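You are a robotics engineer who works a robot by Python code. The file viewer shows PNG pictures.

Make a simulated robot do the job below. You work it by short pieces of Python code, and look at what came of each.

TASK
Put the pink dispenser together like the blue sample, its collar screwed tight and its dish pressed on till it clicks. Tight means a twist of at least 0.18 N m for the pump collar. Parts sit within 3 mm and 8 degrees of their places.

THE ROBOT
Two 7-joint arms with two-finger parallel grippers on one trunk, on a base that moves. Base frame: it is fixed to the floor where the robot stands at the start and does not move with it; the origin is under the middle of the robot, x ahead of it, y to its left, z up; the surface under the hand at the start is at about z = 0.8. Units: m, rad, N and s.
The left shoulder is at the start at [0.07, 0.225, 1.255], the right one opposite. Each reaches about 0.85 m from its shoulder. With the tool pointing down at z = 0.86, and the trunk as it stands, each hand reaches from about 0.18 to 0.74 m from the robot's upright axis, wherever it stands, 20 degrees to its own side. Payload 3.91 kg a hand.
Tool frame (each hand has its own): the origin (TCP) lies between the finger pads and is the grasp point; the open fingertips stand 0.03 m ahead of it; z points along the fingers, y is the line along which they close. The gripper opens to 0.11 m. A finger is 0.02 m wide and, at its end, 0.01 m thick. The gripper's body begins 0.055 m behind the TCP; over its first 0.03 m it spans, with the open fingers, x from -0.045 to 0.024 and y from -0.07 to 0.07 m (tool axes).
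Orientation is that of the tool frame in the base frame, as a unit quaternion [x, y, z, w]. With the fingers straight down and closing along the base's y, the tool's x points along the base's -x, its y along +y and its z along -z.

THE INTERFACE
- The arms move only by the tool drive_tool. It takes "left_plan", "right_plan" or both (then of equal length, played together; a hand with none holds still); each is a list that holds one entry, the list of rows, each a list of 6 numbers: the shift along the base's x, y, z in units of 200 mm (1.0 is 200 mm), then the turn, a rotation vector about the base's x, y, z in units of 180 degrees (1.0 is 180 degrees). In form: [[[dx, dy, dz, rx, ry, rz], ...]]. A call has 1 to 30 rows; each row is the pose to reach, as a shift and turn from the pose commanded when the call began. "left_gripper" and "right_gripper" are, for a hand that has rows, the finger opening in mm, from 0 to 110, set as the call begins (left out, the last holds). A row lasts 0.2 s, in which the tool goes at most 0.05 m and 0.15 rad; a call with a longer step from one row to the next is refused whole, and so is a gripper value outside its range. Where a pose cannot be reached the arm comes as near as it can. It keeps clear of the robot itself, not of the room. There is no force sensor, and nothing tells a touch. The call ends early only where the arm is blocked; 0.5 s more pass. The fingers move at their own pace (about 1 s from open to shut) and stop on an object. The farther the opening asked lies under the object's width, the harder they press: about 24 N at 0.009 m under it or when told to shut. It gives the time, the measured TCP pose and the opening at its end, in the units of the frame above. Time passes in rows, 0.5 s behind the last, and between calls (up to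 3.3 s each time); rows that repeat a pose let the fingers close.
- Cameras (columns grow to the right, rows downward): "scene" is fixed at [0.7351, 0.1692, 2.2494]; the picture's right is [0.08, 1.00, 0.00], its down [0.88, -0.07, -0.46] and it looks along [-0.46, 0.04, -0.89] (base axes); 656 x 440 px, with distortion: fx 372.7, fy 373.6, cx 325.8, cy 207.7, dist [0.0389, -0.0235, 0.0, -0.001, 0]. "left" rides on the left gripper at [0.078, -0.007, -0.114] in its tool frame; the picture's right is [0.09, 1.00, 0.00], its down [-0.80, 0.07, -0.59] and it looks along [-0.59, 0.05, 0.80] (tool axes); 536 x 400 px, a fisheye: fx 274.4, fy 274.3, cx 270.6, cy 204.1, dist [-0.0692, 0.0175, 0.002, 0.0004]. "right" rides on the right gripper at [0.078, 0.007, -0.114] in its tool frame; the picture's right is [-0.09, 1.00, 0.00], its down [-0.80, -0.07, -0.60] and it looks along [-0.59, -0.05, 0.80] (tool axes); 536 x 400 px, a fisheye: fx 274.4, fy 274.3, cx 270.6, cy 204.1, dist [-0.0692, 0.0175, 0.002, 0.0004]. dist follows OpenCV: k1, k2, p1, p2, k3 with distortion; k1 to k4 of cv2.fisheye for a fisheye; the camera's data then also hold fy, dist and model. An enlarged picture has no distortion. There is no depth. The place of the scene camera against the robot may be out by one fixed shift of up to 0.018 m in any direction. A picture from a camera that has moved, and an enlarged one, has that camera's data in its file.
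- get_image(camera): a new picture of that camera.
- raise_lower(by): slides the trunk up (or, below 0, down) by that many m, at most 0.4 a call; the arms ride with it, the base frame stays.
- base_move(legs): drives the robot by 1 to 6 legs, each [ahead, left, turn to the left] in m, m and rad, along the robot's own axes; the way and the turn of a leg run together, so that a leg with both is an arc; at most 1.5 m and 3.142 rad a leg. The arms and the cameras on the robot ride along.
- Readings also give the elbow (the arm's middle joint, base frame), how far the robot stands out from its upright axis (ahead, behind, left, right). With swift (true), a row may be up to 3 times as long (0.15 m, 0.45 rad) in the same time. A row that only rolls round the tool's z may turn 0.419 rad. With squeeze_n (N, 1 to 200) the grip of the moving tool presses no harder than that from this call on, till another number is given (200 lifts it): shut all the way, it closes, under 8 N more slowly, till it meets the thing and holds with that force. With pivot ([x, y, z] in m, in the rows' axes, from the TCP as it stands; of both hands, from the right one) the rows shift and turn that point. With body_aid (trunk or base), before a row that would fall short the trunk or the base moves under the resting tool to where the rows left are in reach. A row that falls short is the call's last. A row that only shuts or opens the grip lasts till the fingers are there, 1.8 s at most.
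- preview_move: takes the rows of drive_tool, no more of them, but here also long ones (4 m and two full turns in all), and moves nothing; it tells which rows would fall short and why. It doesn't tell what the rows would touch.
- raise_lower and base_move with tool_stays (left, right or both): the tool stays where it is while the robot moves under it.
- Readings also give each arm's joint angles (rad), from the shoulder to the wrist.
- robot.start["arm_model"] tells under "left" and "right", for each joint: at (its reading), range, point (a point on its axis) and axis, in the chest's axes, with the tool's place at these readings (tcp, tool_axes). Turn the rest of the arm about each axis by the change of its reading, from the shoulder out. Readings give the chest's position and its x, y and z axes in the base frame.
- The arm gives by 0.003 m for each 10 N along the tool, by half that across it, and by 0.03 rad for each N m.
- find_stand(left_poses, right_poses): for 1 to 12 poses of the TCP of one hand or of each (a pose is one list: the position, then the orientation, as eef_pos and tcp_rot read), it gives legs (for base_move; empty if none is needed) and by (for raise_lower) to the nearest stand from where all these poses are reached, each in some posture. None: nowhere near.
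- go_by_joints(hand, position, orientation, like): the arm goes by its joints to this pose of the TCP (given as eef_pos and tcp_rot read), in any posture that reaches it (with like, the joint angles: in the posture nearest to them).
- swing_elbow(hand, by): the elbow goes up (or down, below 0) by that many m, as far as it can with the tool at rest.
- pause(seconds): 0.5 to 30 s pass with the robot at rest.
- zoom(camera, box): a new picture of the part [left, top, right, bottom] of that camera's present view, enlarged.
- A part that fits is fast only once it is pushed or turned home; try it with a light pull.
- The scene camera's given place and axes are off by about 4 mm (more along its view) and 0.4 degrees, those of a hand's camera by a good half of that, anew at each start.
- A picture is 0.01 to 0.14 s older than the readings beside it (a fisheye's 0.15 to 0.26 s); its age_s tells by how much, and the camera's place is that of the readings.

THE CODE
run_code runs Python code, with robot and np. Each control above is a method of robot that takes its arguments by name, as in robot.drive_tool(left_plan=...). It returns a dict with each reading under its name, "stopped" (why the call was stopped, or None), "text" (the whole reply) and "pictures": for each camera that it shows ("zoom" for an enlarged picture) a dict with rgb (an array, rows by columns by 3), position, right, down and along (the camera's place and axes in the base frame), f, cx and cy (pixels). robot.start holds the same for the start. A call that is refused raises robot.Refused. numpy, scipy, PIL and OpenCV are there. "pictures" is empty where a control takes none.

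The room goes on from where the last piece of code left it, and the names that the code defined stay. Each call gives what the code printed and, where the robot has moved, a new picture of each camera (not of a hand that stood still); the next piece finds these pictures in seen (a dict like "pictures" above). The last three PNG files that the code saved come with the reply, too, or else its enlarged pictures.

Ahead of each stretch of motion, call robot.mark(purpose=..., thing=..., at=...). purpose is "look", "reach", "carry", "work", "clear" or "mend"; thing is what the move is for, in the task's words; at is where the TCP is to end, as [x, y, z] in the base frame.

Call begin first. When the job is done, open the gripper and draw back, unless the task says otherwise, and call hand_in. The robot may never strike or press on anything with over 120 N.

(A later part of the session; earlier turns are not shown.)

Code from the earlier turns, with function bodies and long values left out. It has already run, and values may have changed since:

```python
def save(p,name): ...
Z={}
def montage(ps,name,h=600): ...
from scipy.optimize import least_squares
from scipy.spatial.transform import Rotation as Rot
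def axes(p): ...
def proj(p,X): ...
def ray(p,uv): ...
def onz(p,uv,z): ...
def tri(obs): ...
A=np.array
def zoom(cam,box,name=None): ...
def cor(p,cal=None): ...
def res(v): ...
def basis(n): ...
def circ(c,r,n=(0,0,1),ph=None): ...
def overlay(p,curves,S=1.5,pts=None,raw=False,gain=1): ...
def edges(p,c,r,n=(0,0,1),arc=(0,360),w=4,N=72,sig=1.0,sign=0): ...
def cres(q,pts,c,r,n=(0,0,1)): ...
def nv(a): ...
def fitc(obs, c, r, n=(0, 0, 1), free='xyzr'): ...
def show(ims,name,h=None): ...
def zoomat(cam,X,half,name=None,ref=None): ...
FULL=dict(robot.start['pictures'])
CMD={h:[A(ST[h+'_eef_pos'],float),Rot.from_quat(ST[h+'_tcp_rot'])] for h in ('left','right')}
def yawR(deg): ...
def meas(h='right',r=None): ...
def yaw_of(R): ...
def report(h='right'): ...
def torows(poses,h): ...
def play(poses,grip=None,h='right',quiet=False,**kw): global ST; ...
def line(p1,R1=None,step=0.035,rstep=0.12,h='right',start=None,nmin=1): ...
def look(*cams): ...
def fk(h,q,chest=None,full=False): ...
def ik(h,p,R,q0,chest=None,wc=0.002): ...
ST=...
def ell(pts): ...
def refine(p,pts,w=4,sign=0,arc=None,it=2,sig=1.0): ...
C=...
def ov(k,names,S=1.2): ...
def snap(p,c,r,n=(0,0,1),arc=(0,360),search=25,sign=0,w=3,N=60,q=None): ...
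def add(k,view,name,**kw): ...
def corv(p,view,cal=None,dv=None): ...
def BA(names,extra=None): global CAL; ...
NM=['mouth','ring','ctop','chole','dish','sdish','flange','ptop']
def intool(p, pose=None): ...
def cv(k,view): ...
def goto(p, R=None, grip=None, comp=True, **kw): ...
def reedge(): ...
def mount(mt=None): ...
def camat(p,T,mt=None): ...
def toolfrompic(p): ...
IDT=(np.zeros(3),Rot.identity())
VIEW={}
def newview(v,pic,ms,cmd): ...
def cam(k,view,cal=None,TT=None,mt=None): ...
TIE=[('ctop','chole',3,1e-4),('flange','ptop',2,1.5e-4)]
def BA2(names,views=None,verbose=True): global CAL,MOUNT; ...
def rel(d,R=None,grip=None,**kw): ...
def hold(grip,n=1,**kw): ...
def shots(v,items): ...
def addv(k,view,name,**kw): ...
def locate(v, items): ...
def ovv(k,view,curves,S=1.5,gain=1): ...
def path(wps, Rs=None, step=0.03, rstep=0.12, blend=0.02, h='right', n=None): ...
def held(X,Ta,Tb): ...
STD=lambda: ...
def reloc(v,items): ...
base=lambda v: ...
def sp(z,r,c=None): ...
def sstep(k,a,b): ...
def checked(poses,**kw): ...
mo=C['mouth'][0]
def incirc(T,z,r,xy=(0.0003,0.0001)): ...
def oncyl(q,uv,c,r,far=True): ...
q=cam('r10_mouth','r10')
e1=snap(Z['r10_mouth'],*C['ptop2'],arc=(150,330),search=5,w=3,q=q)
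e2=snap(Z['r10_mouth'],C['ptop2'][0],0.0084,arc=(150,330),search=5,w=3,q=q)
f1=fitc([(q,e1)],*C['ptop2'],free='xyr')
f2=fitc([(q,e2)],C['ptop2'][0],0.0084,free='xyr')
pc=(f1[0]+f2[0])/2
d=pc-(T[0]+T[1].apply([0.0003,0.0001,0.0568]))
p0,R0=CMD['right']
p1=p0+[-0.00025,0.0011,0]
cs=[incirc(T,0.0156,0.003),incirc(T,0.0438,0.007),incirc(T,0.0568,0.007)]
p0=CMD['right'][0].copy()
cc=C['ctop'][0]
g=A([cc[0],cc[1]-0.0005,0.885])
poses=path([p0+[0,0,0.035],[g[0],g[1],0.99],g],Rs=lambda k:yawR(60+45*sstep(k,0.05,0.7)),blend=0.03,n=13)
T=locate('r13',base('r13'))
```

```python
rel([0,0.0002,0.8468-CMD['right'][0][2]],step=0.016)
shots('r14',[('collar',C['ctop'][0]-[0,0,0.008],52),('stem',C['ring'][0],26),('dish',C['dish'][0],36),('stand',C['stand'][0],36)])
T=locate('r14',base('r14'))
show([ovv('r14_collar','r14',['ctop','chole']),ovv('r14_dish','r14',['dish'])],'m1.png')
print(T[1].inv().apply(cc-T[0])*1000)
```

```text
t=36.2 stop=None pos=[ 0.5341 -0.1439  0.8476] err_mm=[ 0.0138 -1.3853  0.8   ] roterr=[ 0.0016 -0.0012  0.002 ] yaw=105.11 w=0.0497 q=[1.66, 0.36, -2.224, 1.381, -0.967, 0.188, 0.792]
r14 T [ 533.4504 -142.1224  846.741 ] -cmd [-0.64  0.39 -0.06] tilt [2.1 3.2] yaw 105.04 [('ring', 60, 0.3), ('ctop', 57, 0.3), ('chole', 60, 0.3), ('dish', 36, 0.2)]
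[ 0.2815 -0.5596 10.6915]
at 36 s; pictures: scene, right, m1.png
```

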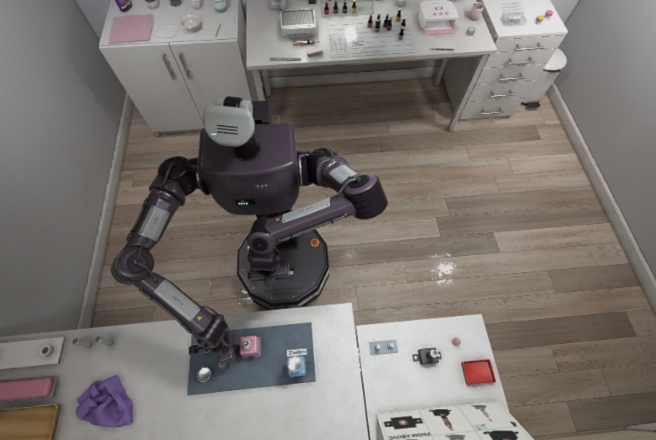

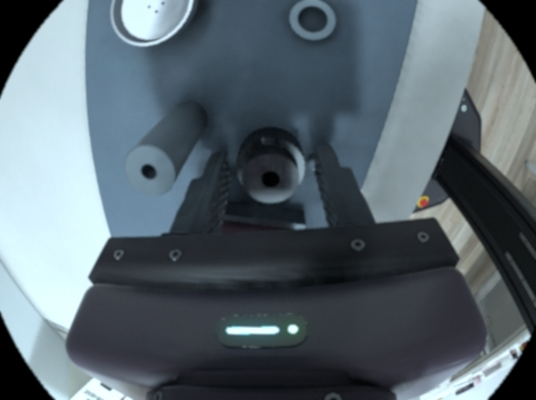

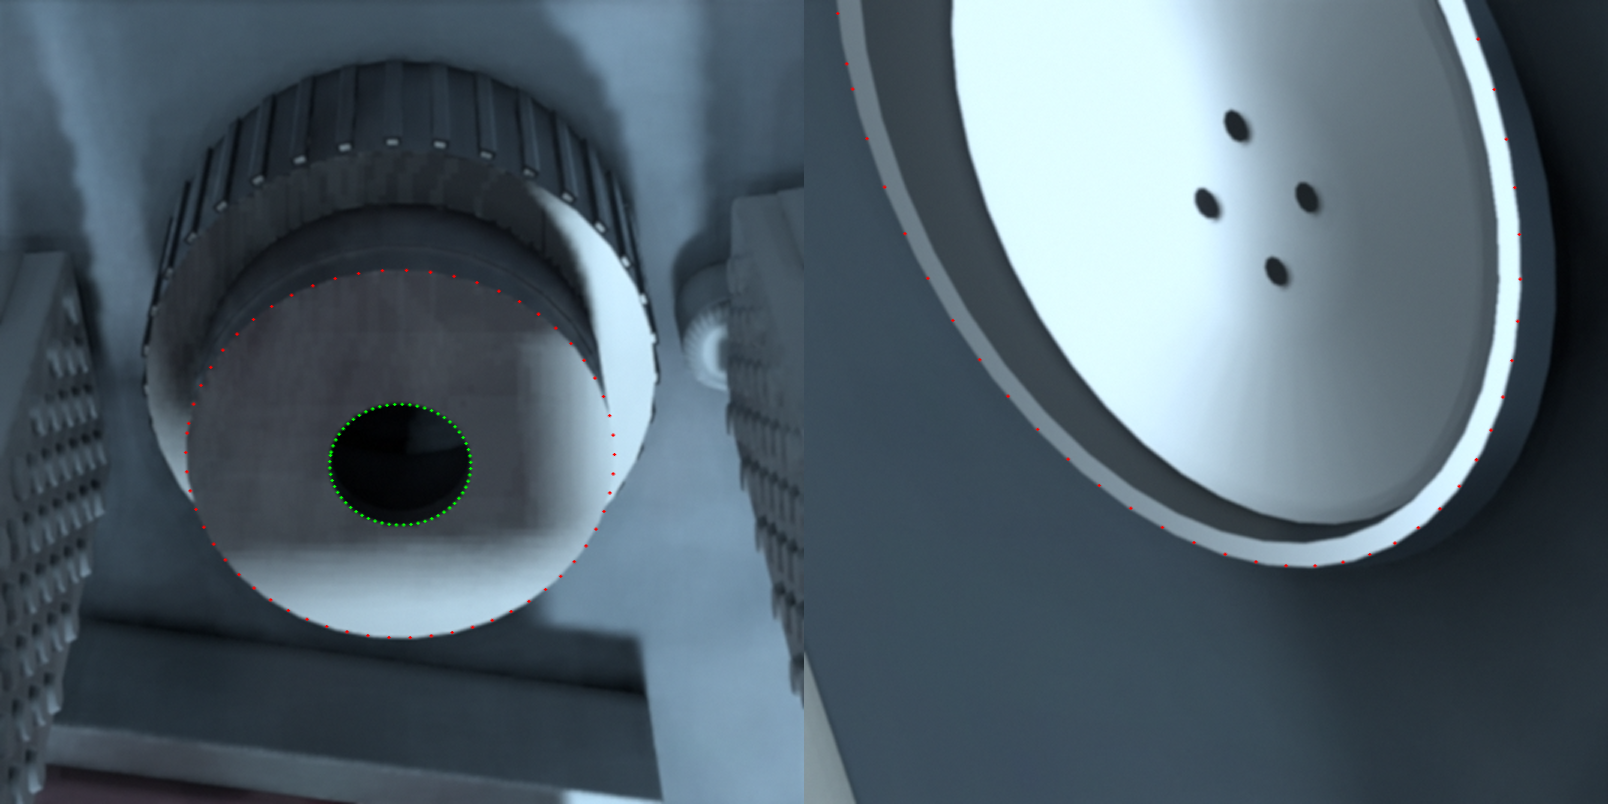

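```python
hold(0)
shots('r15',[('collar',C['ctop'][0]-[0,0,0.008],52),('stem',C['ring'][0],26),('dish',C['dish'][0],36),('stand',C['stand'][0],36)])
T=locate('r15',[base('r15')[0],base('r15')[3]])
# more landmarks
C['stand']=[A([0.5872,-0.1595,0.8728]),0.0117];C['shole']=[A([0.5872,-0.1595,0.8728]),0.0035];C['peg']=[A([0.5072,-0.1448,0.8145]),0.004]
TIE.append(('stand','shole',2,1e-4))
for v in ('r10','r13','r14','r15'):
    addv(v+'_stand',v,'stand',sign=-1,search=12,w=4);addv(v+'_stand',v,'shole',sign=1,search=12,w=4)
for k,v in (('r1_collar','r1'),('r2_collar','r2'),('r10_collar','r10'),('r11_collar','r11'),('r13_collar','r13'),('r4','r0')): addv(k,v,'peg',sign=-1,search=10,w=4)
NM2=NM+['stand','shole','peg']
BA2(NM2)
def inhand(k,items,c0,free='xyzn'):
    q=camat(Z[k],IDT); ob=[]
    for dz,r,kw in items: ob.append((dz,r,snap(Z[k],A(c0)+[0,0,dz],r,q=q,**kw)))
    def f(x):
        n=nv(x[3:]); return np.concatenate([cres(q,e,x[:3]+n*dz,r,n) for dz,r,e in ob]+[x[3:]/0.03])
    s=least_squares(f,np.r_[c0,0,0],loss='soft_l1',f_scale=0.7,x_scale=[.001]*3+[.03]*2); print('in hand',s.x*1000,np.median(abs(s.fun))); return s.x
xh=inhand('r15_collar',[(0,C['ctop'][1],dict(search=15,w=4)),(0,C['chole'][1],dict(search=15,sign=1))],[0.0003,0,0.0107])
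q=camat(Z['r15_collar'],IDT);n=nv(xh[3:])
show([overlay(q,[circ(xh[:3]+n*dz,r,n) for dz,r in [(0,C['ctop'][1]),(0,C['chole'][1]),(0.011,0.0155),(0.011,0.0194),(0.0286,0.0194)]],gain=1.5),ovv('r15_stand','r15',['stand','shole'])],'m1.png')
```

```text
t=37.3 stop=None pos=[ 0.5341 -0.1443  0.8479] err_mm=[ 0.0138 -1.7853  1.1   ] roterr=[ 0.0044 -0.0008  0.002 ] yaw=105.11 w=0.0379 q=[1.66, 0.361, -2.222, 1.382, -0.967, 0.19, 0.791]
r15 T [ 533.6186 -142.3964  847.081 ] -cmd [-0.47  0.12  0.28] tilt [1.8 4.2] yaw 105.02 [('ring', 60, 0.2), ('dish', 37, 0.2)]
r0 [ 462.9501 -348.6588 1140.6936] [array([-0.1,  0. , -1.1]), array([-1. , -0.7, -0.9])] rot-last [-1.  -1.3  1.2] tilt [-0.7  1. ]
r1 [ 549.0302 -212.6133 1032.079 ] [array([ 0.2, -0.3, -0.7]), array([ 0.1, -0.4, -1.1])] rot-last [ 0.7 -0.8  0.5] tilt [2.8 0.7]
r2 [ 587.1095 -159.4455 1029.5636] [array([ 2. ,  0.2, -1.1]), array([ 1.9, -0.1, -0. ]), array([ 0.7,  0.2, -0.4])] rot-last [ 3.1  0.2 -1.3] tilt [-0.2  3.1]
r3 [ 585.4583 -160.2185  940.9521] [array([-1. , -1.1,  0.7]), array([-0. , -0.3, -0.1]), array([-0.8, -0.3,  1.1])] rot-last [ 5.8  5.7 -1.2] tilt [-5.7  2.8]
r4 [ 587.5306 -159.428   935.2768] [array([ 0.7, -0.1,  0.9]), array([-0.1, -0.2,  0.6]), array([-0.5, -0. ,  0.9])] rot-last [ 4.3  2.4 -1.4] tilt [-2.4  4.3]
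r5 [ 537.0746  -70.2658 1056.4221] [array([-1.9,  1.5,  0.3]), array([ 0.1, -0.3,  0.2]), array([ 0.1, -0.1,  0. ])] rot-last [ 3.9  2.7 -1.3] tilt [-2.7  3.9]
r6 [536.5417 -70.0679 973.7085] [array([ 0.5,  0.5, -1.3]), array([ 0.3,  0.4, -0.4]), array([-0.2, -0.2, -0.7])] rot-last [ 2.8  3.8 -1.2] tilt [-3.8  2.8]
r7 [536.6958 -70.1303 941.4737] [array([-0.8, -0.2,  0.1]), array([-0.1,  0.5,  0.1]), array([-0. , -0.2,  0.1])] rot-last [ 3.1  3.4 -1.1] tilt [-3.4  3.1]
r8 [ 528.0199 -230.0172  864.2434] [array([ 0.2, -0.8, -0.2]), array([-0.5,  0.8,  0.7]), array([ 0.1,  0. , -0.3])] rot-last [-1.1  3.3  0. ] tilt [-3.3 -1.1]
r9 [ 528.4842 -229.8647  864.2559] [array([ 0.5, -1.1, -0.2]), array([-0.2,  0.4,  0.8]), array([ 0.6,  0.2, -0.2])] rot-last [-0.4  3.8 -2.5] tilt [-3.8 -0.4]
r10 [535.8389 -68.9201 983.8123] [array([-0.8,  0.8, -0.9]), array([-0.4,  1.2,  0.2]), array([-0.2,  1.2,  0.3])] rot-last [-1.4  3.  -1.2] tilt [-3.  -1.4]
r11 [537.2642 -71.5068 978.7587] [array([ 0.5, -0.3, -0.6]), array([ 0.2,  0.2, -0.1]), array([ 0.1, -0. ,  0.3])] rot-last [-1.   3.6 -1. ] tilt [-3.6 -1. ]
r12 [536.996  -70.1815 954.681 ] [array([-1.1, -0.6, -0.6]), array([ 0.9,  0.1, -0.7]), array([0.1, 0.2, 0.8])] rot-last [-2.   1.8 -0.7] tilt [-1.8 -2. ]
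r13 [ 534.5472 -142.8426  887.0281] [array([ 0.9, -0.6,  0.9]), array([-0.2,  0.6,  1. ]), array([ 0.5, -0.1,  2. ])] rot-last [-0.  -0.4  2.4] tilt [ 0.4 -0. ]
r14 [ 533.6817 -142.5964  846.6818] [array([ 0.5, -1.2, -0.3]), array([-0.4,  1.3, -0.9]), array([-0.4, -0.1, -0.1])] rot-last [ 2.9 -2.5  1.1] tilt [2.5 2.9]
r15 [ 533.7709 -142.9142  847.1256] [array([ 0.5, -1.2, -0.2]), array([-0.3,  1.4, -0.8]), array([-0.3, -0.4,  0.3])] rot-last [ 5.  -2.1  1.6] tilt [2.1 5. ]
mouth [536.49 -70.18 907.18  14.6 ] [('r2_mouth', 0.3), ('r1_mouth', 0.3), ('r0_mouth', 0.2), ('s2', 0.2), ('l2', 0.1), ('r3_mouth', 0.9), ('r4_mouth', 0.2), ('r5_mouth', 0.3), ('r6_mouth', 0.6)]
ring [ 528.12 -230.24  814.88   11.98] [('r2_stem', 0.2), ('r1_stem', 0.3), ('r0_stem', 0.4), ('s1', 0.3), ('l1', 0.2), ('r3_stem', 0.2), ('r4_stem', 0.2), ('r5_stem', 0.2), ('r6_stem', 0.2), ('r7_stem', 0.2), ('r9_stem', 0.3), ('r10_stem', 0.1), ('r13_stem', 0.3), ('r14_stem', 0.2), ('r15_stem', 0.2)]
ctop [ 534.3  -142.4   835.62   15.47] [('r2_collar', 0.3), ('r1_collar', 0.2), ('r4', 0.1), ('s2', 0.1), ('r3_collar', 0.3), ('r4_collar', 0.2), ('r5_collar', 0.3), ('r6_collar', 0.2), ('r7_collar', 0.2), ('r10_collar', 0.2), ('r11_collar', 0.3), ('r12_collar', 0.2), ('r13_collar', 0.2), ('r14_collar', 0.3)]
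chole [ 534.31 -142.4   835.61    5.1 ] [('r2_collar', 0.3), ('r1_collar', 0.2), ('r4', 0.3), ('s2', 0.2), ('r3_collar', 0.3), ('r4_collar', 0.1), ('r5_collar', 0.1), ('r6_collar', 0.2), ('r7_collar', 0.2), ('r10_collar', 0.1), ('r11_collar', 0.1), ('r12_collar', 0.1), ('r13_collar', 0.1), ('r14_collar', 0.2)]
dish [ 609.44 -230.35  830.17   23.  ] [('r2_dish', 0.1), ('r1_dish', 0.2), ('r6', 0.2), ('s5', 0.2), ('r3_dish', 0.2), ('r4_dish', 0.2), ('r5_dish', 0.1), ('r6_dish', 0.2), ('r7_dish', 0.2), ('r9_dish', 0.2), ('r10_dish', 0.2), ('r11_dish', 0.1), ('r12_dish', 0.1), ('r13_dish', 0.5), ('r14_dish', 0.3), ('r15_dish', 0.2)]
sdish [614.93  90.54 953.31  22.97] [('r2_sample', 0.1), ('r1_sample', 0.2), ('r5', 0.2), ('s3', 0.1), ('r5_sample', 0.1)]
flange [ 587.37 -159.55  903.38   14.88] [('r2_pump', 0.5), ('r1_pump', 0.4), ('s4', 0.4), ('r3_pump', 0.6)]
ptop [ 587.4  -159.69  913.57   10.87] [('r2_pump', 0.4), ('r1_pump', 0.2), ('s4', 0.4), ('r3_pump', 0.6)]
stand [ 587.11 -159.61  871.17   11.67] [('r10_stand', 0.9), ('r13_stand', 3.2), ('r14_stand', 1.4), ('r15_stand', 1.4)]
shole [ 587.44 -159.64  870.98    3.55] [('r10_stand', 0.3), ('r13_stand', 1.4), ('r14_stand', 0.4), ('r15_stand', 0.3)]
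peg [ 507.23 -145.41  814.17    4.06] [('r1_collar', 0.3), ('r2_collar', 0.4), ('r10_collar', 0.6), ('r11_collar', 0.5), ('r13_collar', 0.5), ('r4', 0.4)]
{'scene': array([-0.4,  3.6, -0.5,  6.5,  2.5,  4. ]), 'left': array([ 3.1,  0.4, -0.5,  1.5, -1.5, -1.4]), 'right': array([-0.2, -3.4, -2.3, -0.1,  1.6,  1.6]), 'none': array([0., 0., 0., 0., 0., 0.])} 0.0007559413218104793
in hand [-0.1552 -0.001  11.0784  1.6615  0.2874] 0.18842456100163937
at 37 s; pictures: scene, right, m1.png
```

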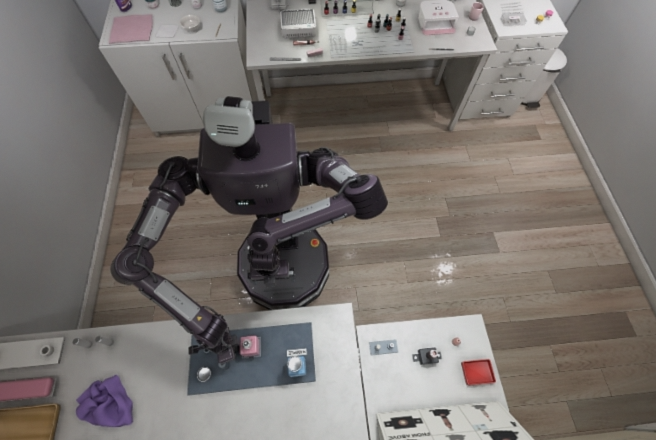

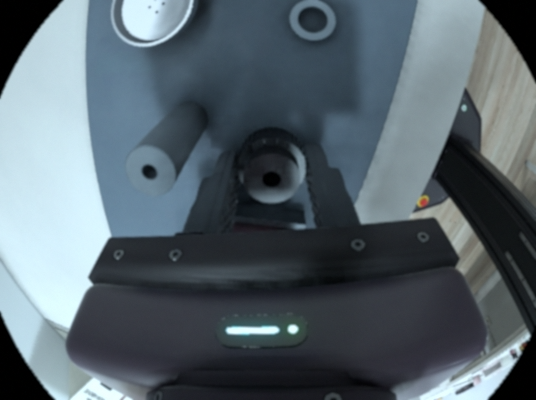

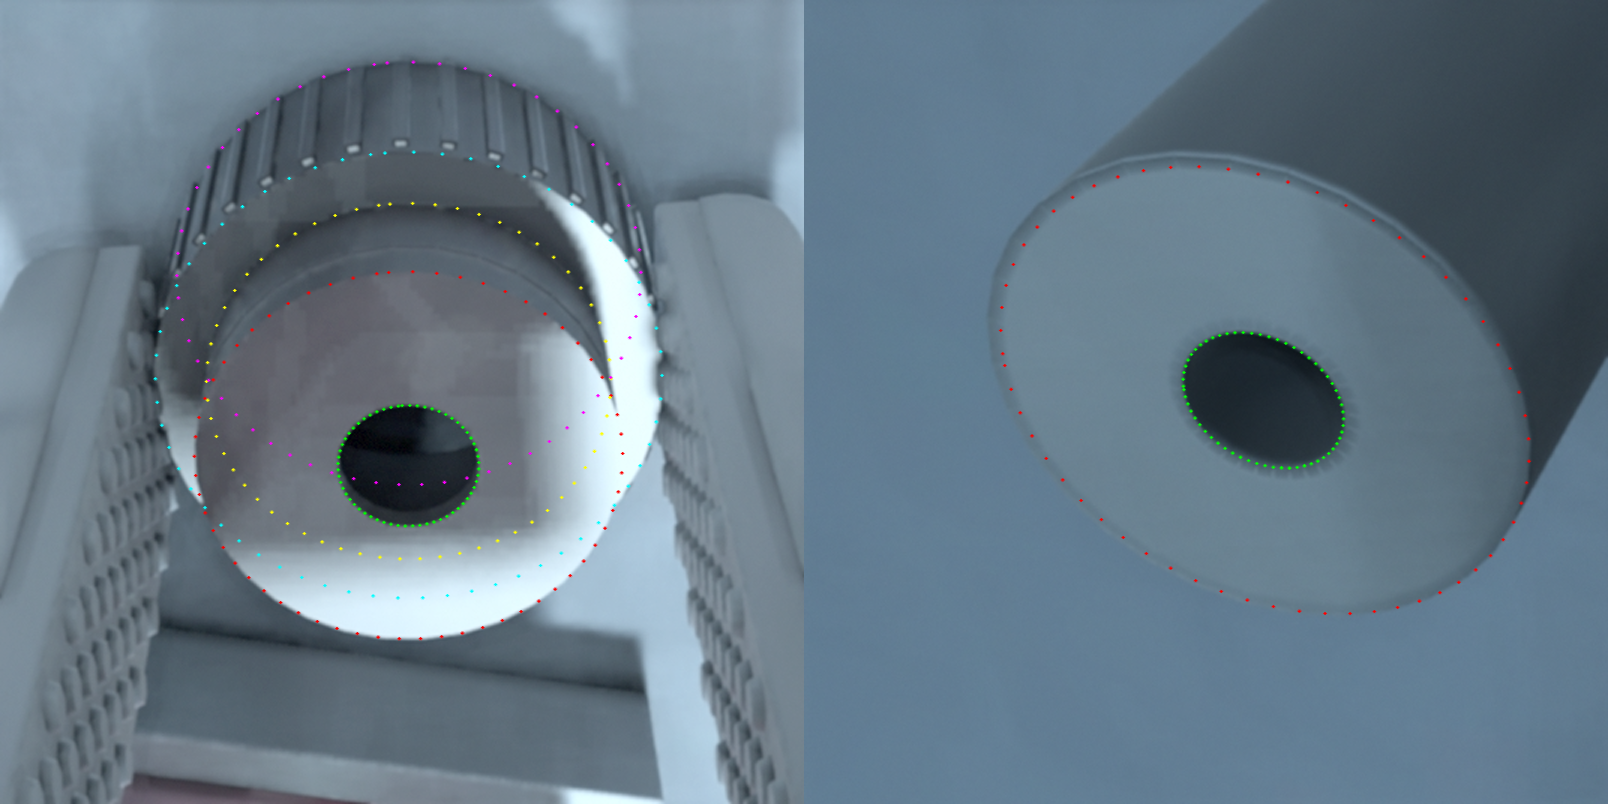

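```python
NM2=NM+['shole']; BA2(NM2,verbose=False)
xh=inhand('r15_collar',[(0,C['ctop'][1],dict(search=15,w=4)),(0,C['chole'][1],dict(search=15,sign=1))],[0.0003,0,0.0107])
mo=C['mouth'][0].copy(); print(mo,C['sdish'],C['ctop'])
q=cam('r11_mouth','r11'); e1=snap(Z['r11_mouth'],mo+[0,0,0.012],0.01086,arc=(150,330),search=8,w=3,q=q)
q0=cam('r10_mouth','r10'); e0=snap(Z['r10_mouth'],mo+[0,0,0.012],0.01086,arc=(150,330),search=8,w=3,q=q0)
qs=cam('s9','s'); es=snap(Z['s9'],mo+[0,0,0.012],0.01086,search=8,w=3,q=qs,sign=-1)
f=fitc([(q,e1),(q0,e0),(qs,es)],mo+[0,0,0.012],0.01086,free='xyz');print('pump top',f); C['ptop2']=[f[0],0.01086]
T12=VIEW['r12']['T']; print('stem top',T12[0]+T12[1].apply([0.0003,0.0001,0.0156]))
def torows(poses,h):
    p0,R0=CMD[h]; out=[]; prev=np.zeros(3)
    for p,R in poses:
        rv=(R*R0.inv()).as_rotvec(); a=np.linalg.norm(rv)
        if a>1e-6:
            alt=rv*(1-2*np.pi/a)
            if np.linalg.norm(alt-prev)<np.linalg.norm(rv-prev): rv=alt
        prev=rv; out.append(list(map(float,np.r_[(p-p0)/0.2,rv/np.pi])))
    return out
p0=CMD['right'][0].copy(); hov=A([mo[0],mo[1],0.9392+0.0397+0.008])
N=30; n0=4
zs=[0.007,0.025,0.05,0.073]
poses=[(p0+[0,0,z],yawR(105)) for z in zs]
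save_cmd=list(CMD['right']); CMD['right']=[poses[-1][0],poses[-1][1]]
seg=path([[p0[0],p0[1],1.005],[hov[0],hov[1],1.005],hov],blend=0.04,n=200); CMD['right']=save_cmd
S=A([s[0] for s in seg]); L=np.r_[0,np.cumsum(np.linalg.norm(np.diff(S,axis=0),axis=1))]
t=np.arange(1,27)/26; u=1-(1-t)**2.2
for k,uu in zip(t,u): poses.append((A([np.interp(uu*L[-1],L,S[:,j]) for j in range(3)]),yawR(105+213*k)))
for p,R in poses: print(p,round(yaw_of(R)),end=' | ')
print(robot.preview_move(right_plan=[torows(poses,'right')])['text'])
```

```text
{'scene': array([-1. ,  3.5, -0. ,  6.8,  1.8,  4.3]), 'left': array([ 3.3,  0.1, -0.6,  1.5, -1.4, -1.4]), 'right': array([-0.5, -3.9, -2.2, -0. ,  1.6,  1.5]), 'none': array([0., 0., 0., 0., 0., 0.])} 0.0007681608774901641
in hand [-0.1438  0.0162 11.0697  1.434  -0.4015] 0.1992216806386148
[ 0.5365 -0.0702  0.9072] [array([0.6149, 0.0905, 0.9533]), np.float64(0.022968522671133848)] [array([ 0.5343, -0.1424,  0.8356]), np.float64(0.01547551168029254)]
pump top (array([ 0.5367, -0.0704,  0.9196]), np.float64(0.01086), array([0., 0., 1.]), np.float64(0.3197405386563295))
stem top [ 0.5367 -0.0704  0.9391]
[ 0.5341 -0.1425  0.8538] 105 | [ 0.5341 -0.1425  0.8718] 105 | [ 0.5341 -0.1425  0.8968] 105 | [ 0.5341 -0.1425  0.9198] 105 | [ 0.5341 -0.1425  0.933 ] 113 | [ 0.5341 -0.1425  0.9453] 121 | [ 0.5341 -0.1425  0.9569] 130 | [ 0.5341 -0.1424  0.9679] 138 | [ 0.5341 -0.1413  0.9783] 146 | [ 0.5342 -0.1382  0.9876] 154 | [ 0.5344 -0.1331  0.9953] 162 | [ 0.5346 -0.1262  1.0006] 171 | [ 0.5349 -0.1187  1.0036] 179 | [ 0.5351 -0.1112  1.0047] -173 | [ 0.5354 -0.1041  1.005 ] -165 | [ 0.5356 -0.0976  1.0048] -157 | [ 0.5358 -0.0917  1.0045] -148 | [ 0.5359 -0.0863  1.004 ] -140 | [ 0.5361 -0.0814  1.0032] -132 | [ 0.5362 -0.0771  1.0021] -124 | [ 0.5364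 -0.0735  1.0006] -116 | [ 0.5364 -0.071   0.9983] -108 | [ 0.5365 -0.0702  0.9955] -99 | [ 0.5365 -0.0702  0.9931] -91 | [ 0.5365 -0.0702  0.991 ] -83 | [ 0.5365 -0.0702  0.9894] -75 | [ 0.5365 -0.0702  0.9882] -67 | [ 0.5365 -0.0702  0.9874] -58 | [ 0.5365 -0.0702  0.987 ] -50 | [ 0.5365 -0.0702  0.9869] -42 | every row is in reach
at 37 s; pictures: scene
```

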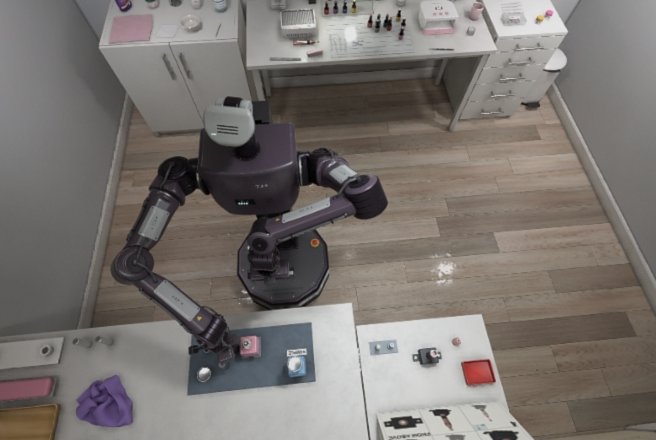

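```python
poses=poses[:4]
u=1-(1-t)**1.6
for k,uu in zip(t,u): poses.append((A([np.interp(uu*L[-1],L,S[:,j]) for j in range(3)]),yawR(105+213*k)))
robot.mark(purpose='carry',thing='pump collar',at=[float(mo[0]),float(mo[1]),0.939])
checked(poses); print(ST['text'])
shots('r16',[('collar',hov-[0,0,0.035],62),('mouth',mo+[0,0,0.005],30),('stem',C['ring'][0],22),('dish',C['dish'][0],26),('stand',C['shole'][0],24),('sample',C['sdish'][0]-[0,0,0.01],40)])
look('left','scene');zoomat('left',mo+[0,0,0.015],26,'l16');zoomat('scene',[0.534,-0.142,0.81],25,'s16')
show([ovv('r16_collar','r16',['mouth','ptop2']),Z['l16']],'m1.png');show([ovv('r16_stem','r16',['ring']),ovv('r16_dish','r16',['dish']),ovv('r16_sample','r16',['sdish'])],'m2.png',650);show([ovv('r16_mouth','r16',['mouth','ptop2']),Z['s16']],'m3.png',650)
```

```text
t=43.7 stop=None pos=[ 0.5369 -0.0704  0.9883] err_mm=[ 0.4279 -0.218   1.4   ] roterr=[-0.0004  0.0044  0.001 ] yaw=-41.94 w=0.0379 q=[2.053, 0.157, -2.323, 1.491, -0.937, 0.522, -2.662]
t: 43.7
left_eef_pos: [0.3725, 0.0427, 1.0904]
left_tcp_rot: [-0.001, 1.0, 0.001, -0.001]
left_width: 0.11
left_joint angles: [2.3, 0.361, -1.96, 2.091, -1.133, 0.532, -2.998]
left_elbow: [0.2894, 0.3142, 1.4416]
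right_eef_pos: [0.5369, -0.0704, 0.9883]
right_tcp_rot: [0.358, 0.934, -0.001, -0.002]
right_width: 0.0379
right_joint angles: [2.053, 0.157, -2.323, 1.491, -0.937, 0.522, -2.662]
right_elbow: [0.3435, -0.2583, 1.3792]
right joints allow a turn about the tool's z of: [5.934, -0.524]
trunk travel left (down, up): [-0.75, 0.19]
robot x, y, heading: [0.0013, -0.0035, -0.003]
stands out: [0.593, 0.265, 0.382, 0.332]
chest position: [0.0052, 0.0011, 1.2556]
chest axes: [[1.0, 0.0, -0.0043], [0.0, 1.0, -0.0002], [0.0043, 0.0002, 1.0]]
at 44 s; pictures: scene, right, m1.png, m2.png, m3.png
```

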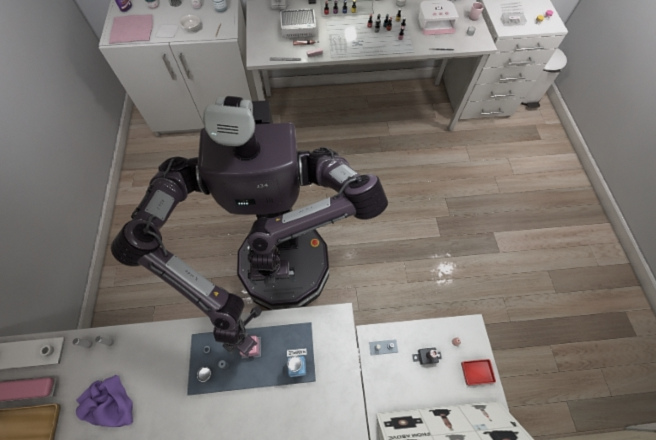

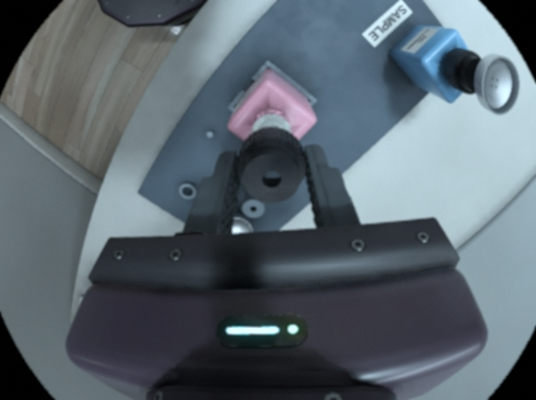

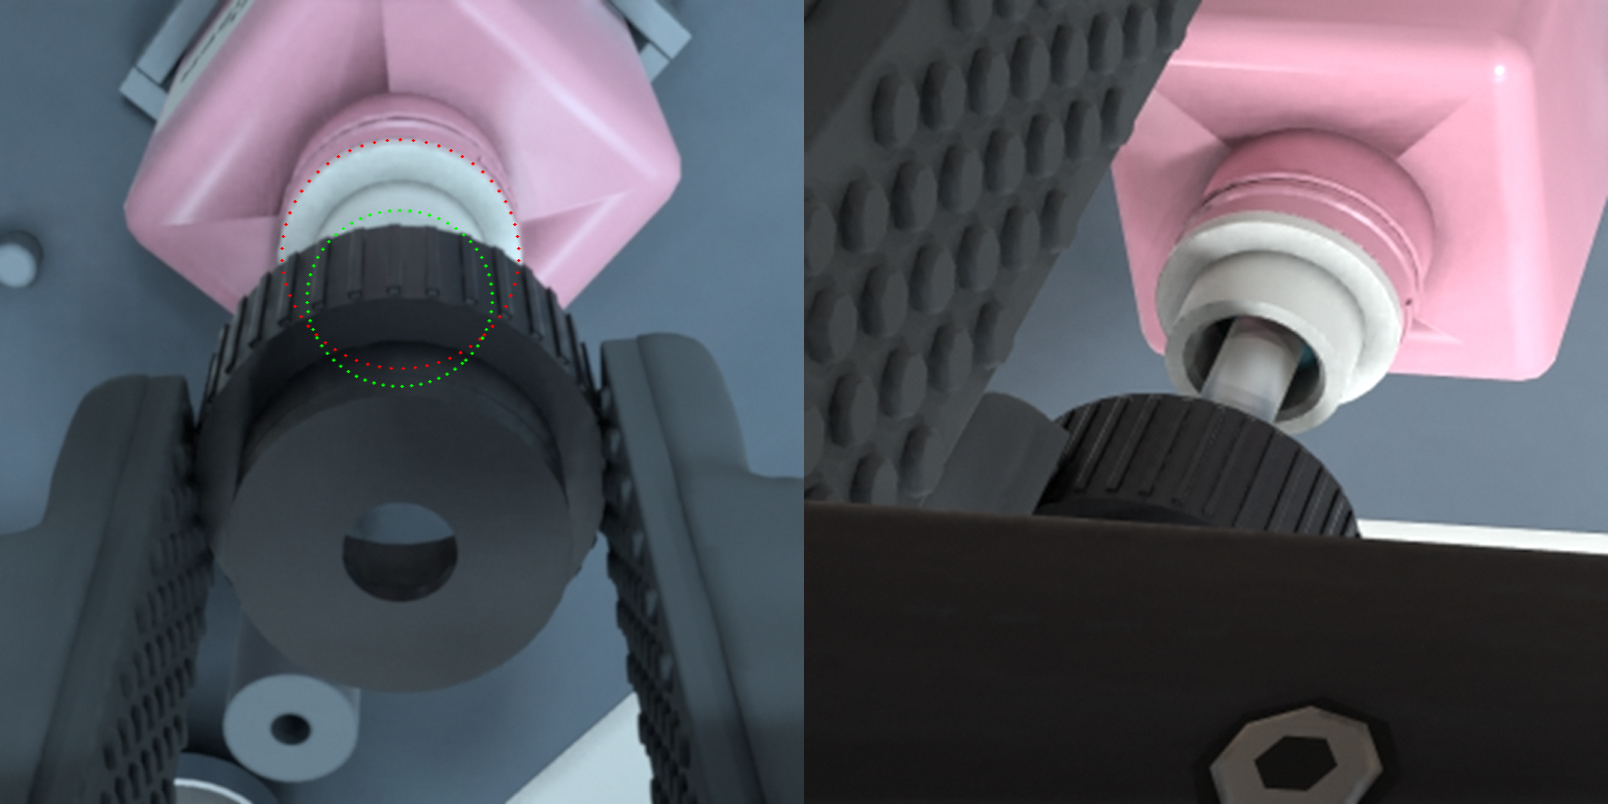

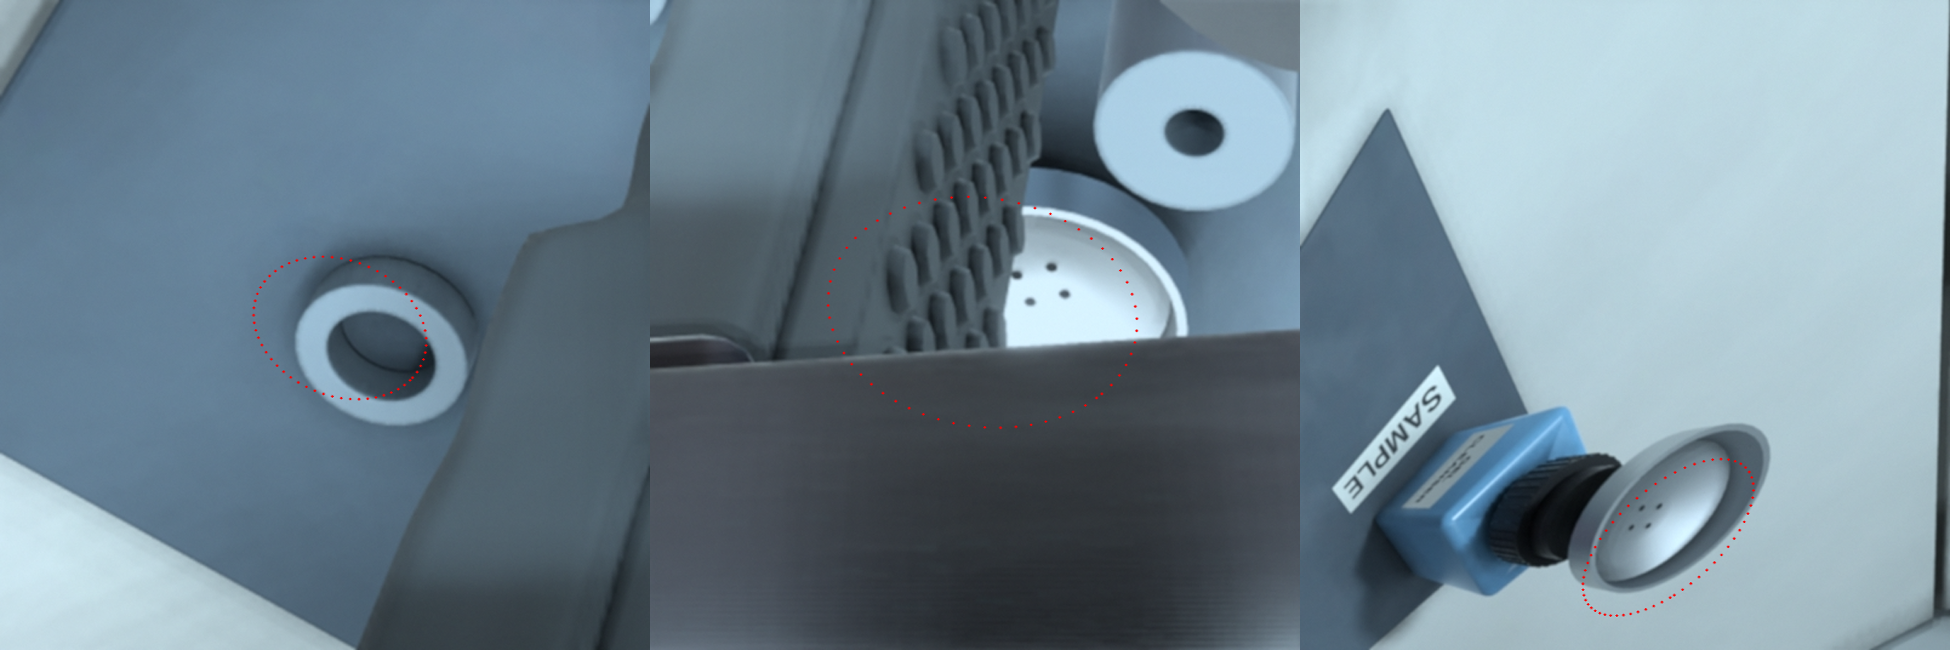

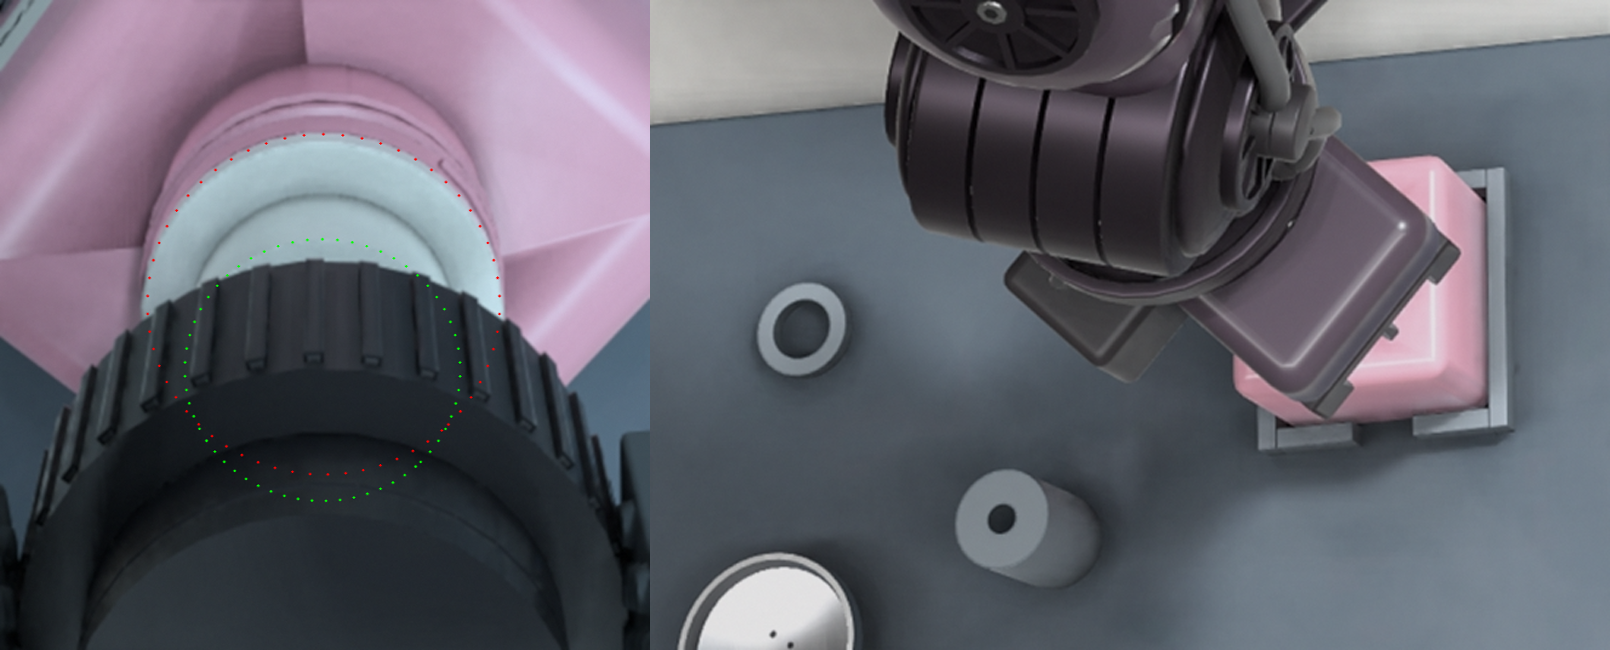

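```python
r=robot.get_image(camera='right'); print(r['text'])
def shots(v,items):
    r=robot.get_image(camera='right'); FULL['right']=r['pictures']['right']; FULL['right']['cam']='right'
    ms=meas('right',r) if 'right_eef_pos' in r else meas()
    newview(v,FULL['right'],ms,CMD['right']); Z[v+'_full']=FULL['right']
    q=camat(FULL['right'],VIEW[v]['T'])
    for n,X,hf in items:
        u,w=proj(q,X)[0]; u=np.clip(u,hf,536-hf); w=np.clip(w,hf,400-hf)
        zoom('right',[u-hf,w-hf,u+hf,w+hf],v+'_'+n)
del VIEW['r16']
shots('r16',[('collar',hov-[0,0,0.035],62),('mouth',mo+[0,0,0.005],30),('stem',C['ring'][0],22),('stand',C['shole'][0],24),('sample',C['sdish'][0]-[0,0,0.01],36)])
show([ovv('r16_stem','r16',['ring']),ovv('r16_stand','r16',['shole']),ovv('r16_sample','r16',['sdish'])],'m2.png',650)
print(yaw_of(toolfrompic(FULL['right'])[1]),FULL['right']['age_s'])
```

```text
taken
-41.86113850512357 0.178
at 44 s; pictures: m2.png
```

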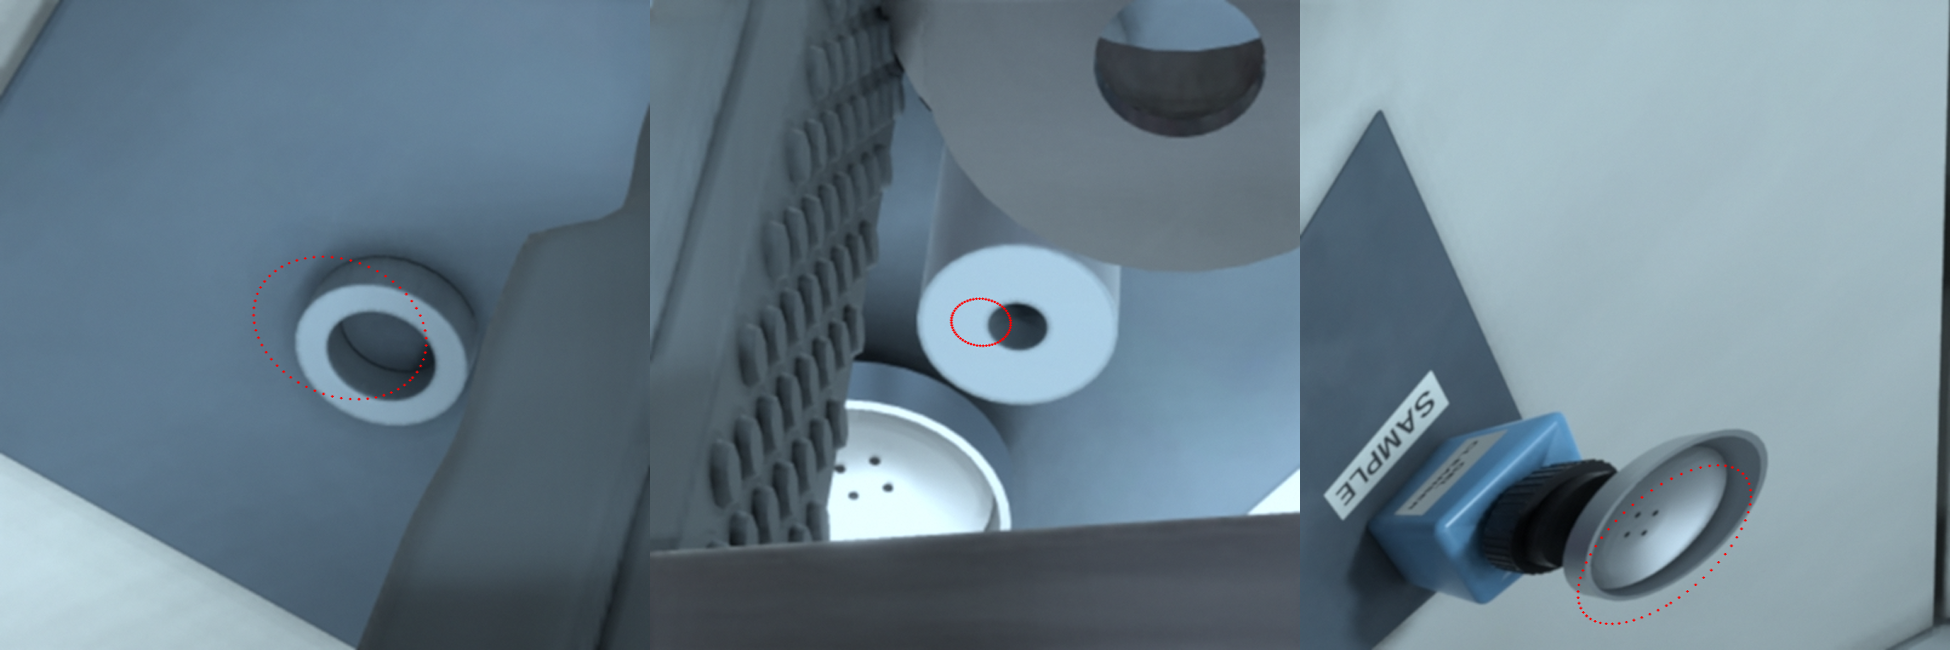

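```python
def loosen(v,dyaw):
    V=VIEW[v]; Rz=Rot.from_euler('z',dyaw,degrees=True)
    V['pr']=[((p,Rz*R),sp,sr*2) for (p,R),sp,sr in V['pr']]; V['T']=(V['T'][0],Rz*V['T'][1])
loosen('r16',-2.4)
C['flange2']=[C['ptop2'][0]-[0,0,0.0102],0.01488]; C['pbase']=[C['ptop2'][0]-[0,0,0.0102],0.01087]
it=[('r16_stem','ring',dict(sign=-1,search=15,w=3)),('r16_stand','shole',dict(sign=1,search=15,w=3)),('r16_sample','sdish',dict(search=8,w=2))]
T=reloc('r16',it)
T=reloc('r16',it+[('r16_mouth','flange2',dict(search=4,w=3,arc=(60,220),sign=-1))])
xh=inhand('r16_collar',[(0,C['ctop'][1],dict(search=6,w=3)),(0,C['chole'][1],dict(search=6))],xh[:3])
show([ovv('r16_mouth','r16',['flange2','pbase']),ovv('r16_sample','r16',['sdish']),ovv('r16_stem','r16',['ring'])],'m1.png',650)
n=nv(xh[3:])
for dz in (0,0.0286): print((T[0]+T[1].apply(xh[:3]+n*dz)-C['ptop2'][0])*1000)
```

```text
r16 T [537.3611 -70.4095 987.0495] -cmd [ 0.89 -0.23  0.15] tilt [-4.7 -1.2] yaw -44.48 [('ring', 60, 0.2), ('shole', 60, 0.1), ('sdish', 44, 0.2)]
r16 T [537.6053 -70.8398 987.2153] -cmd [ 1.13 -0.66  0.32] tilt [-7.6  0.8] yaw -44.38 [('ring', 60, 0.3), ('shole', 60, 0.2), ('sdish', 48, 0.3), ('flange2', 58, 0.4)]
in hand [-0.0604  0.0388 10.9302  1.7415 -3.4392] 0.28504500789361703
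[ 0.9393 -0.4287 56.6665]
[ 0.617  -0.4417 28.0684]
at 44 s; pictures: m1.png
```

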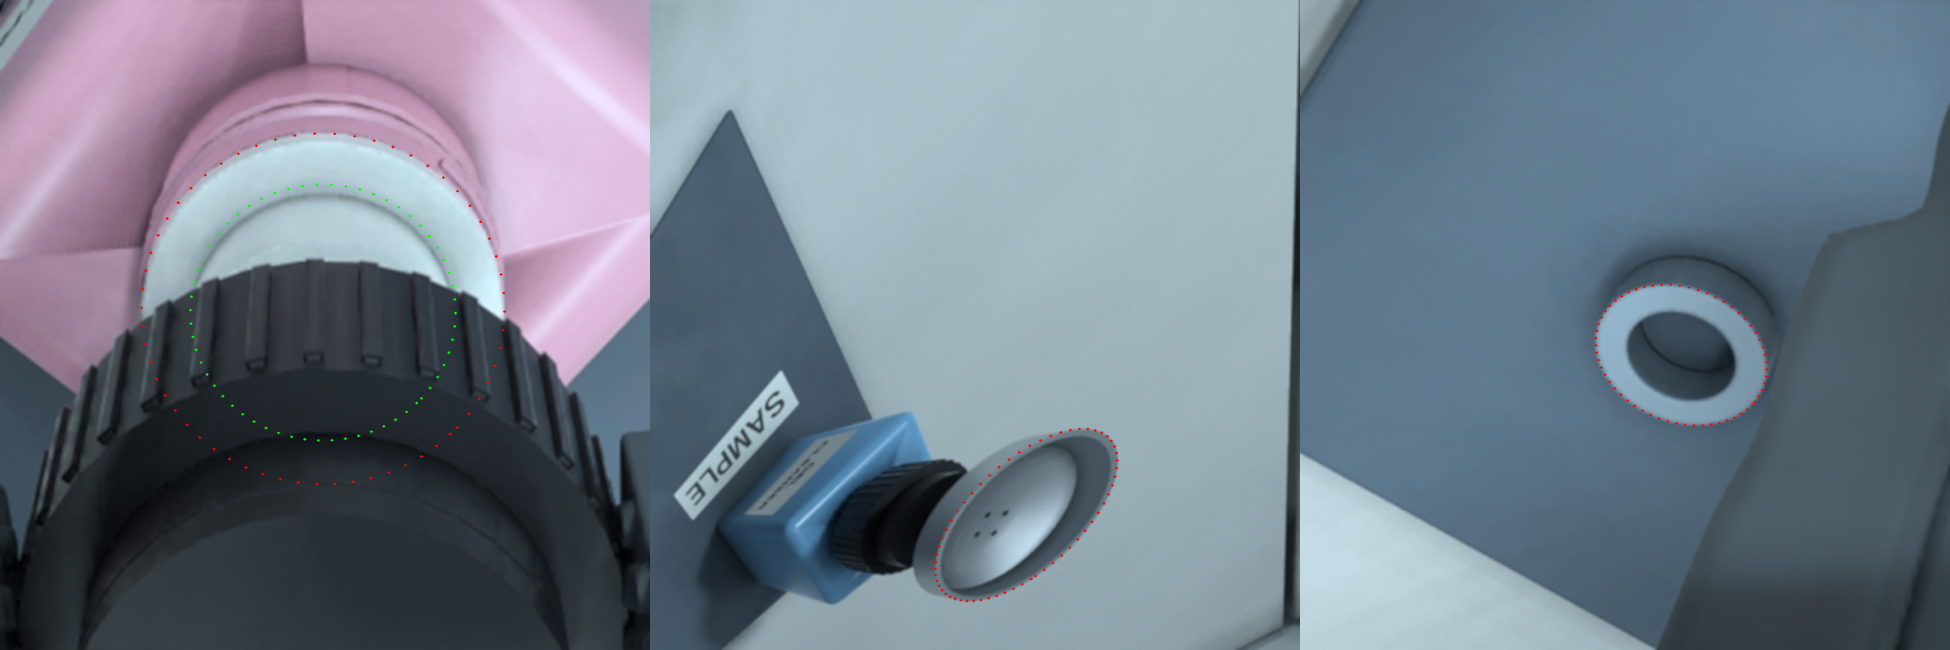

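```python
T=reloc('r16',it)
sc=C['sdish'][0]
def zfit(views,z0,r,arc,search=4,w=3,c=None):
    c=sc if c is None else c; out=[]
    for k,v in views:
        q=cam(k,v); ang=np.degrees(np.arctan2(*(q['position']-c)[1::-1])); e=snap(Z[k],A([c[0],c[1],z0]),r,arc=(ang-arc,ang+arc),search=search,w=w,q=q)
        if len(e)>8:
            f=fitc([(q,e)],A([c[0],c[1],z0]),r,free='z'); out.append((k,round(f[0][2]*1000,2),round(f[3],2)))
    return out
SV=[('r1_sample','r1'),('r2_sample','r2'),('r3_sample','r3'),('r5_sample','r5'),('r6_sample','r6'),('r0_sample','r0')]
print('skirt bottom',zfit(SV,0.8955,0.0196,70,6))
print('shoulder',zfit(SV,0.9130,0.0194,70,4))
print('dish lower edge',zfit(SV,0.9437,0.023,60,6))
cs=[sp(0.9240,0.0155,sc),sp(0.9130,0.0155,sc),sp(0.9130,0.0194,sc),sp(0.8954,0.0196,sc),sp(sc[2],0.023,sc),sp(sc[2]-0.0095,0.023,sc),sp(0.9305,0.0085,sc)]
show([ovv('r5_sample','r5',cs,1.6,gain=2),ovv('r6_sample','r6',cs,1.6,gain=2)],'m2.png')
d=C['ptop2'][0]-T[0]; print(d)
p0,R0=CMD['right']; p1=p0+[-0.0005,0,0]
play([(p1+[0,0,-z],R0) for z in (0.004,0.013,0.022,0.029,0.033,0.036,0.039,0.041,0.0415)])
shots('r17',[('collar',CMD['right'][0]-[0,0,0.022],56),('stem',C['ring'][0],22),('sample',C['sdish'][0]-[0,0,0.01],40),('mouth',mo-[0,0,0.01],50)])
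look('left');zoomat('left',mo+[0,0,0.012],26,'l17')
show([ovv('r17_collar','r17',[],gain=1.5),overlay(Z['l17'],[],gain=1.5)],'m1.png')
```

```text
r16 T [537.3524 -70.3955 987.0514] -cmd [ 0.88 -0.21  0.15] tilt [-4.6 -1.3] yaw -44.48 [('ring', 60, 0.2), ('shole', 60, 0.2), ('sdish', 48, 0.2)]
skirt bottom [('r1_sample', np.float64(895.38), np.float64(0.22)), ('r2_sample', np.float64(891.34), np.float64(1.57)), ('r3_sample', np.float64(895.49), np.float64(1.06)), ('r5_sample', np.float64(891.81), np.float64(0.74)), ('r6_sample', np.float64(895.33), np.float64(0.29)), ('r0_sample', np.float64(895.39), np.float64(0.27))]
shoulder [('r1_sample', np.float64(912.8), np.float64(0.11)), ('r2_sample', np.float64(912.76), np.float64(0.12)), ('r3_sample', np.float64(912.79), np.float64(0.58)), ('r5_sample', np.float64(912.78), np.float64(0.15)), ('r6_sample', np.float64(912.64), np.float64(0.37)), ('r0_sample', np.float64(912.8), np.float64(0.11))]
dish lower edge [('r1_sample', np.float64(944.31), np.float64(0.35)), ('r2_sample', np.float64(944.34), np.float64(0.43)), ('r3_sample', np.float64(943.56), np.float64(1.46)), ('r5_sample', np.float64(944.3), np.float64(0.24)), ('r6_sample', np.float64(944.26), np.float64(0.3)), ('r0_sample', np.float64(944.32), np.float64(0.36))]
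[-0.0007 -0.     -0.0674]
t=45.7 stop=None pos=[ 0.5357 -0.0691  0.9452] err_mm=[-0.2721  1.082  -0.2   ] roterr=[-0.0012  0.0026 -0.0016] yaw=-42.09 w=0.0379 q=[1.963, 0.14, -2.347, 1.461, -0.892, 0.459, -2.651]
at 46 s; pictures: scene, right, m2.png, m1.png
```

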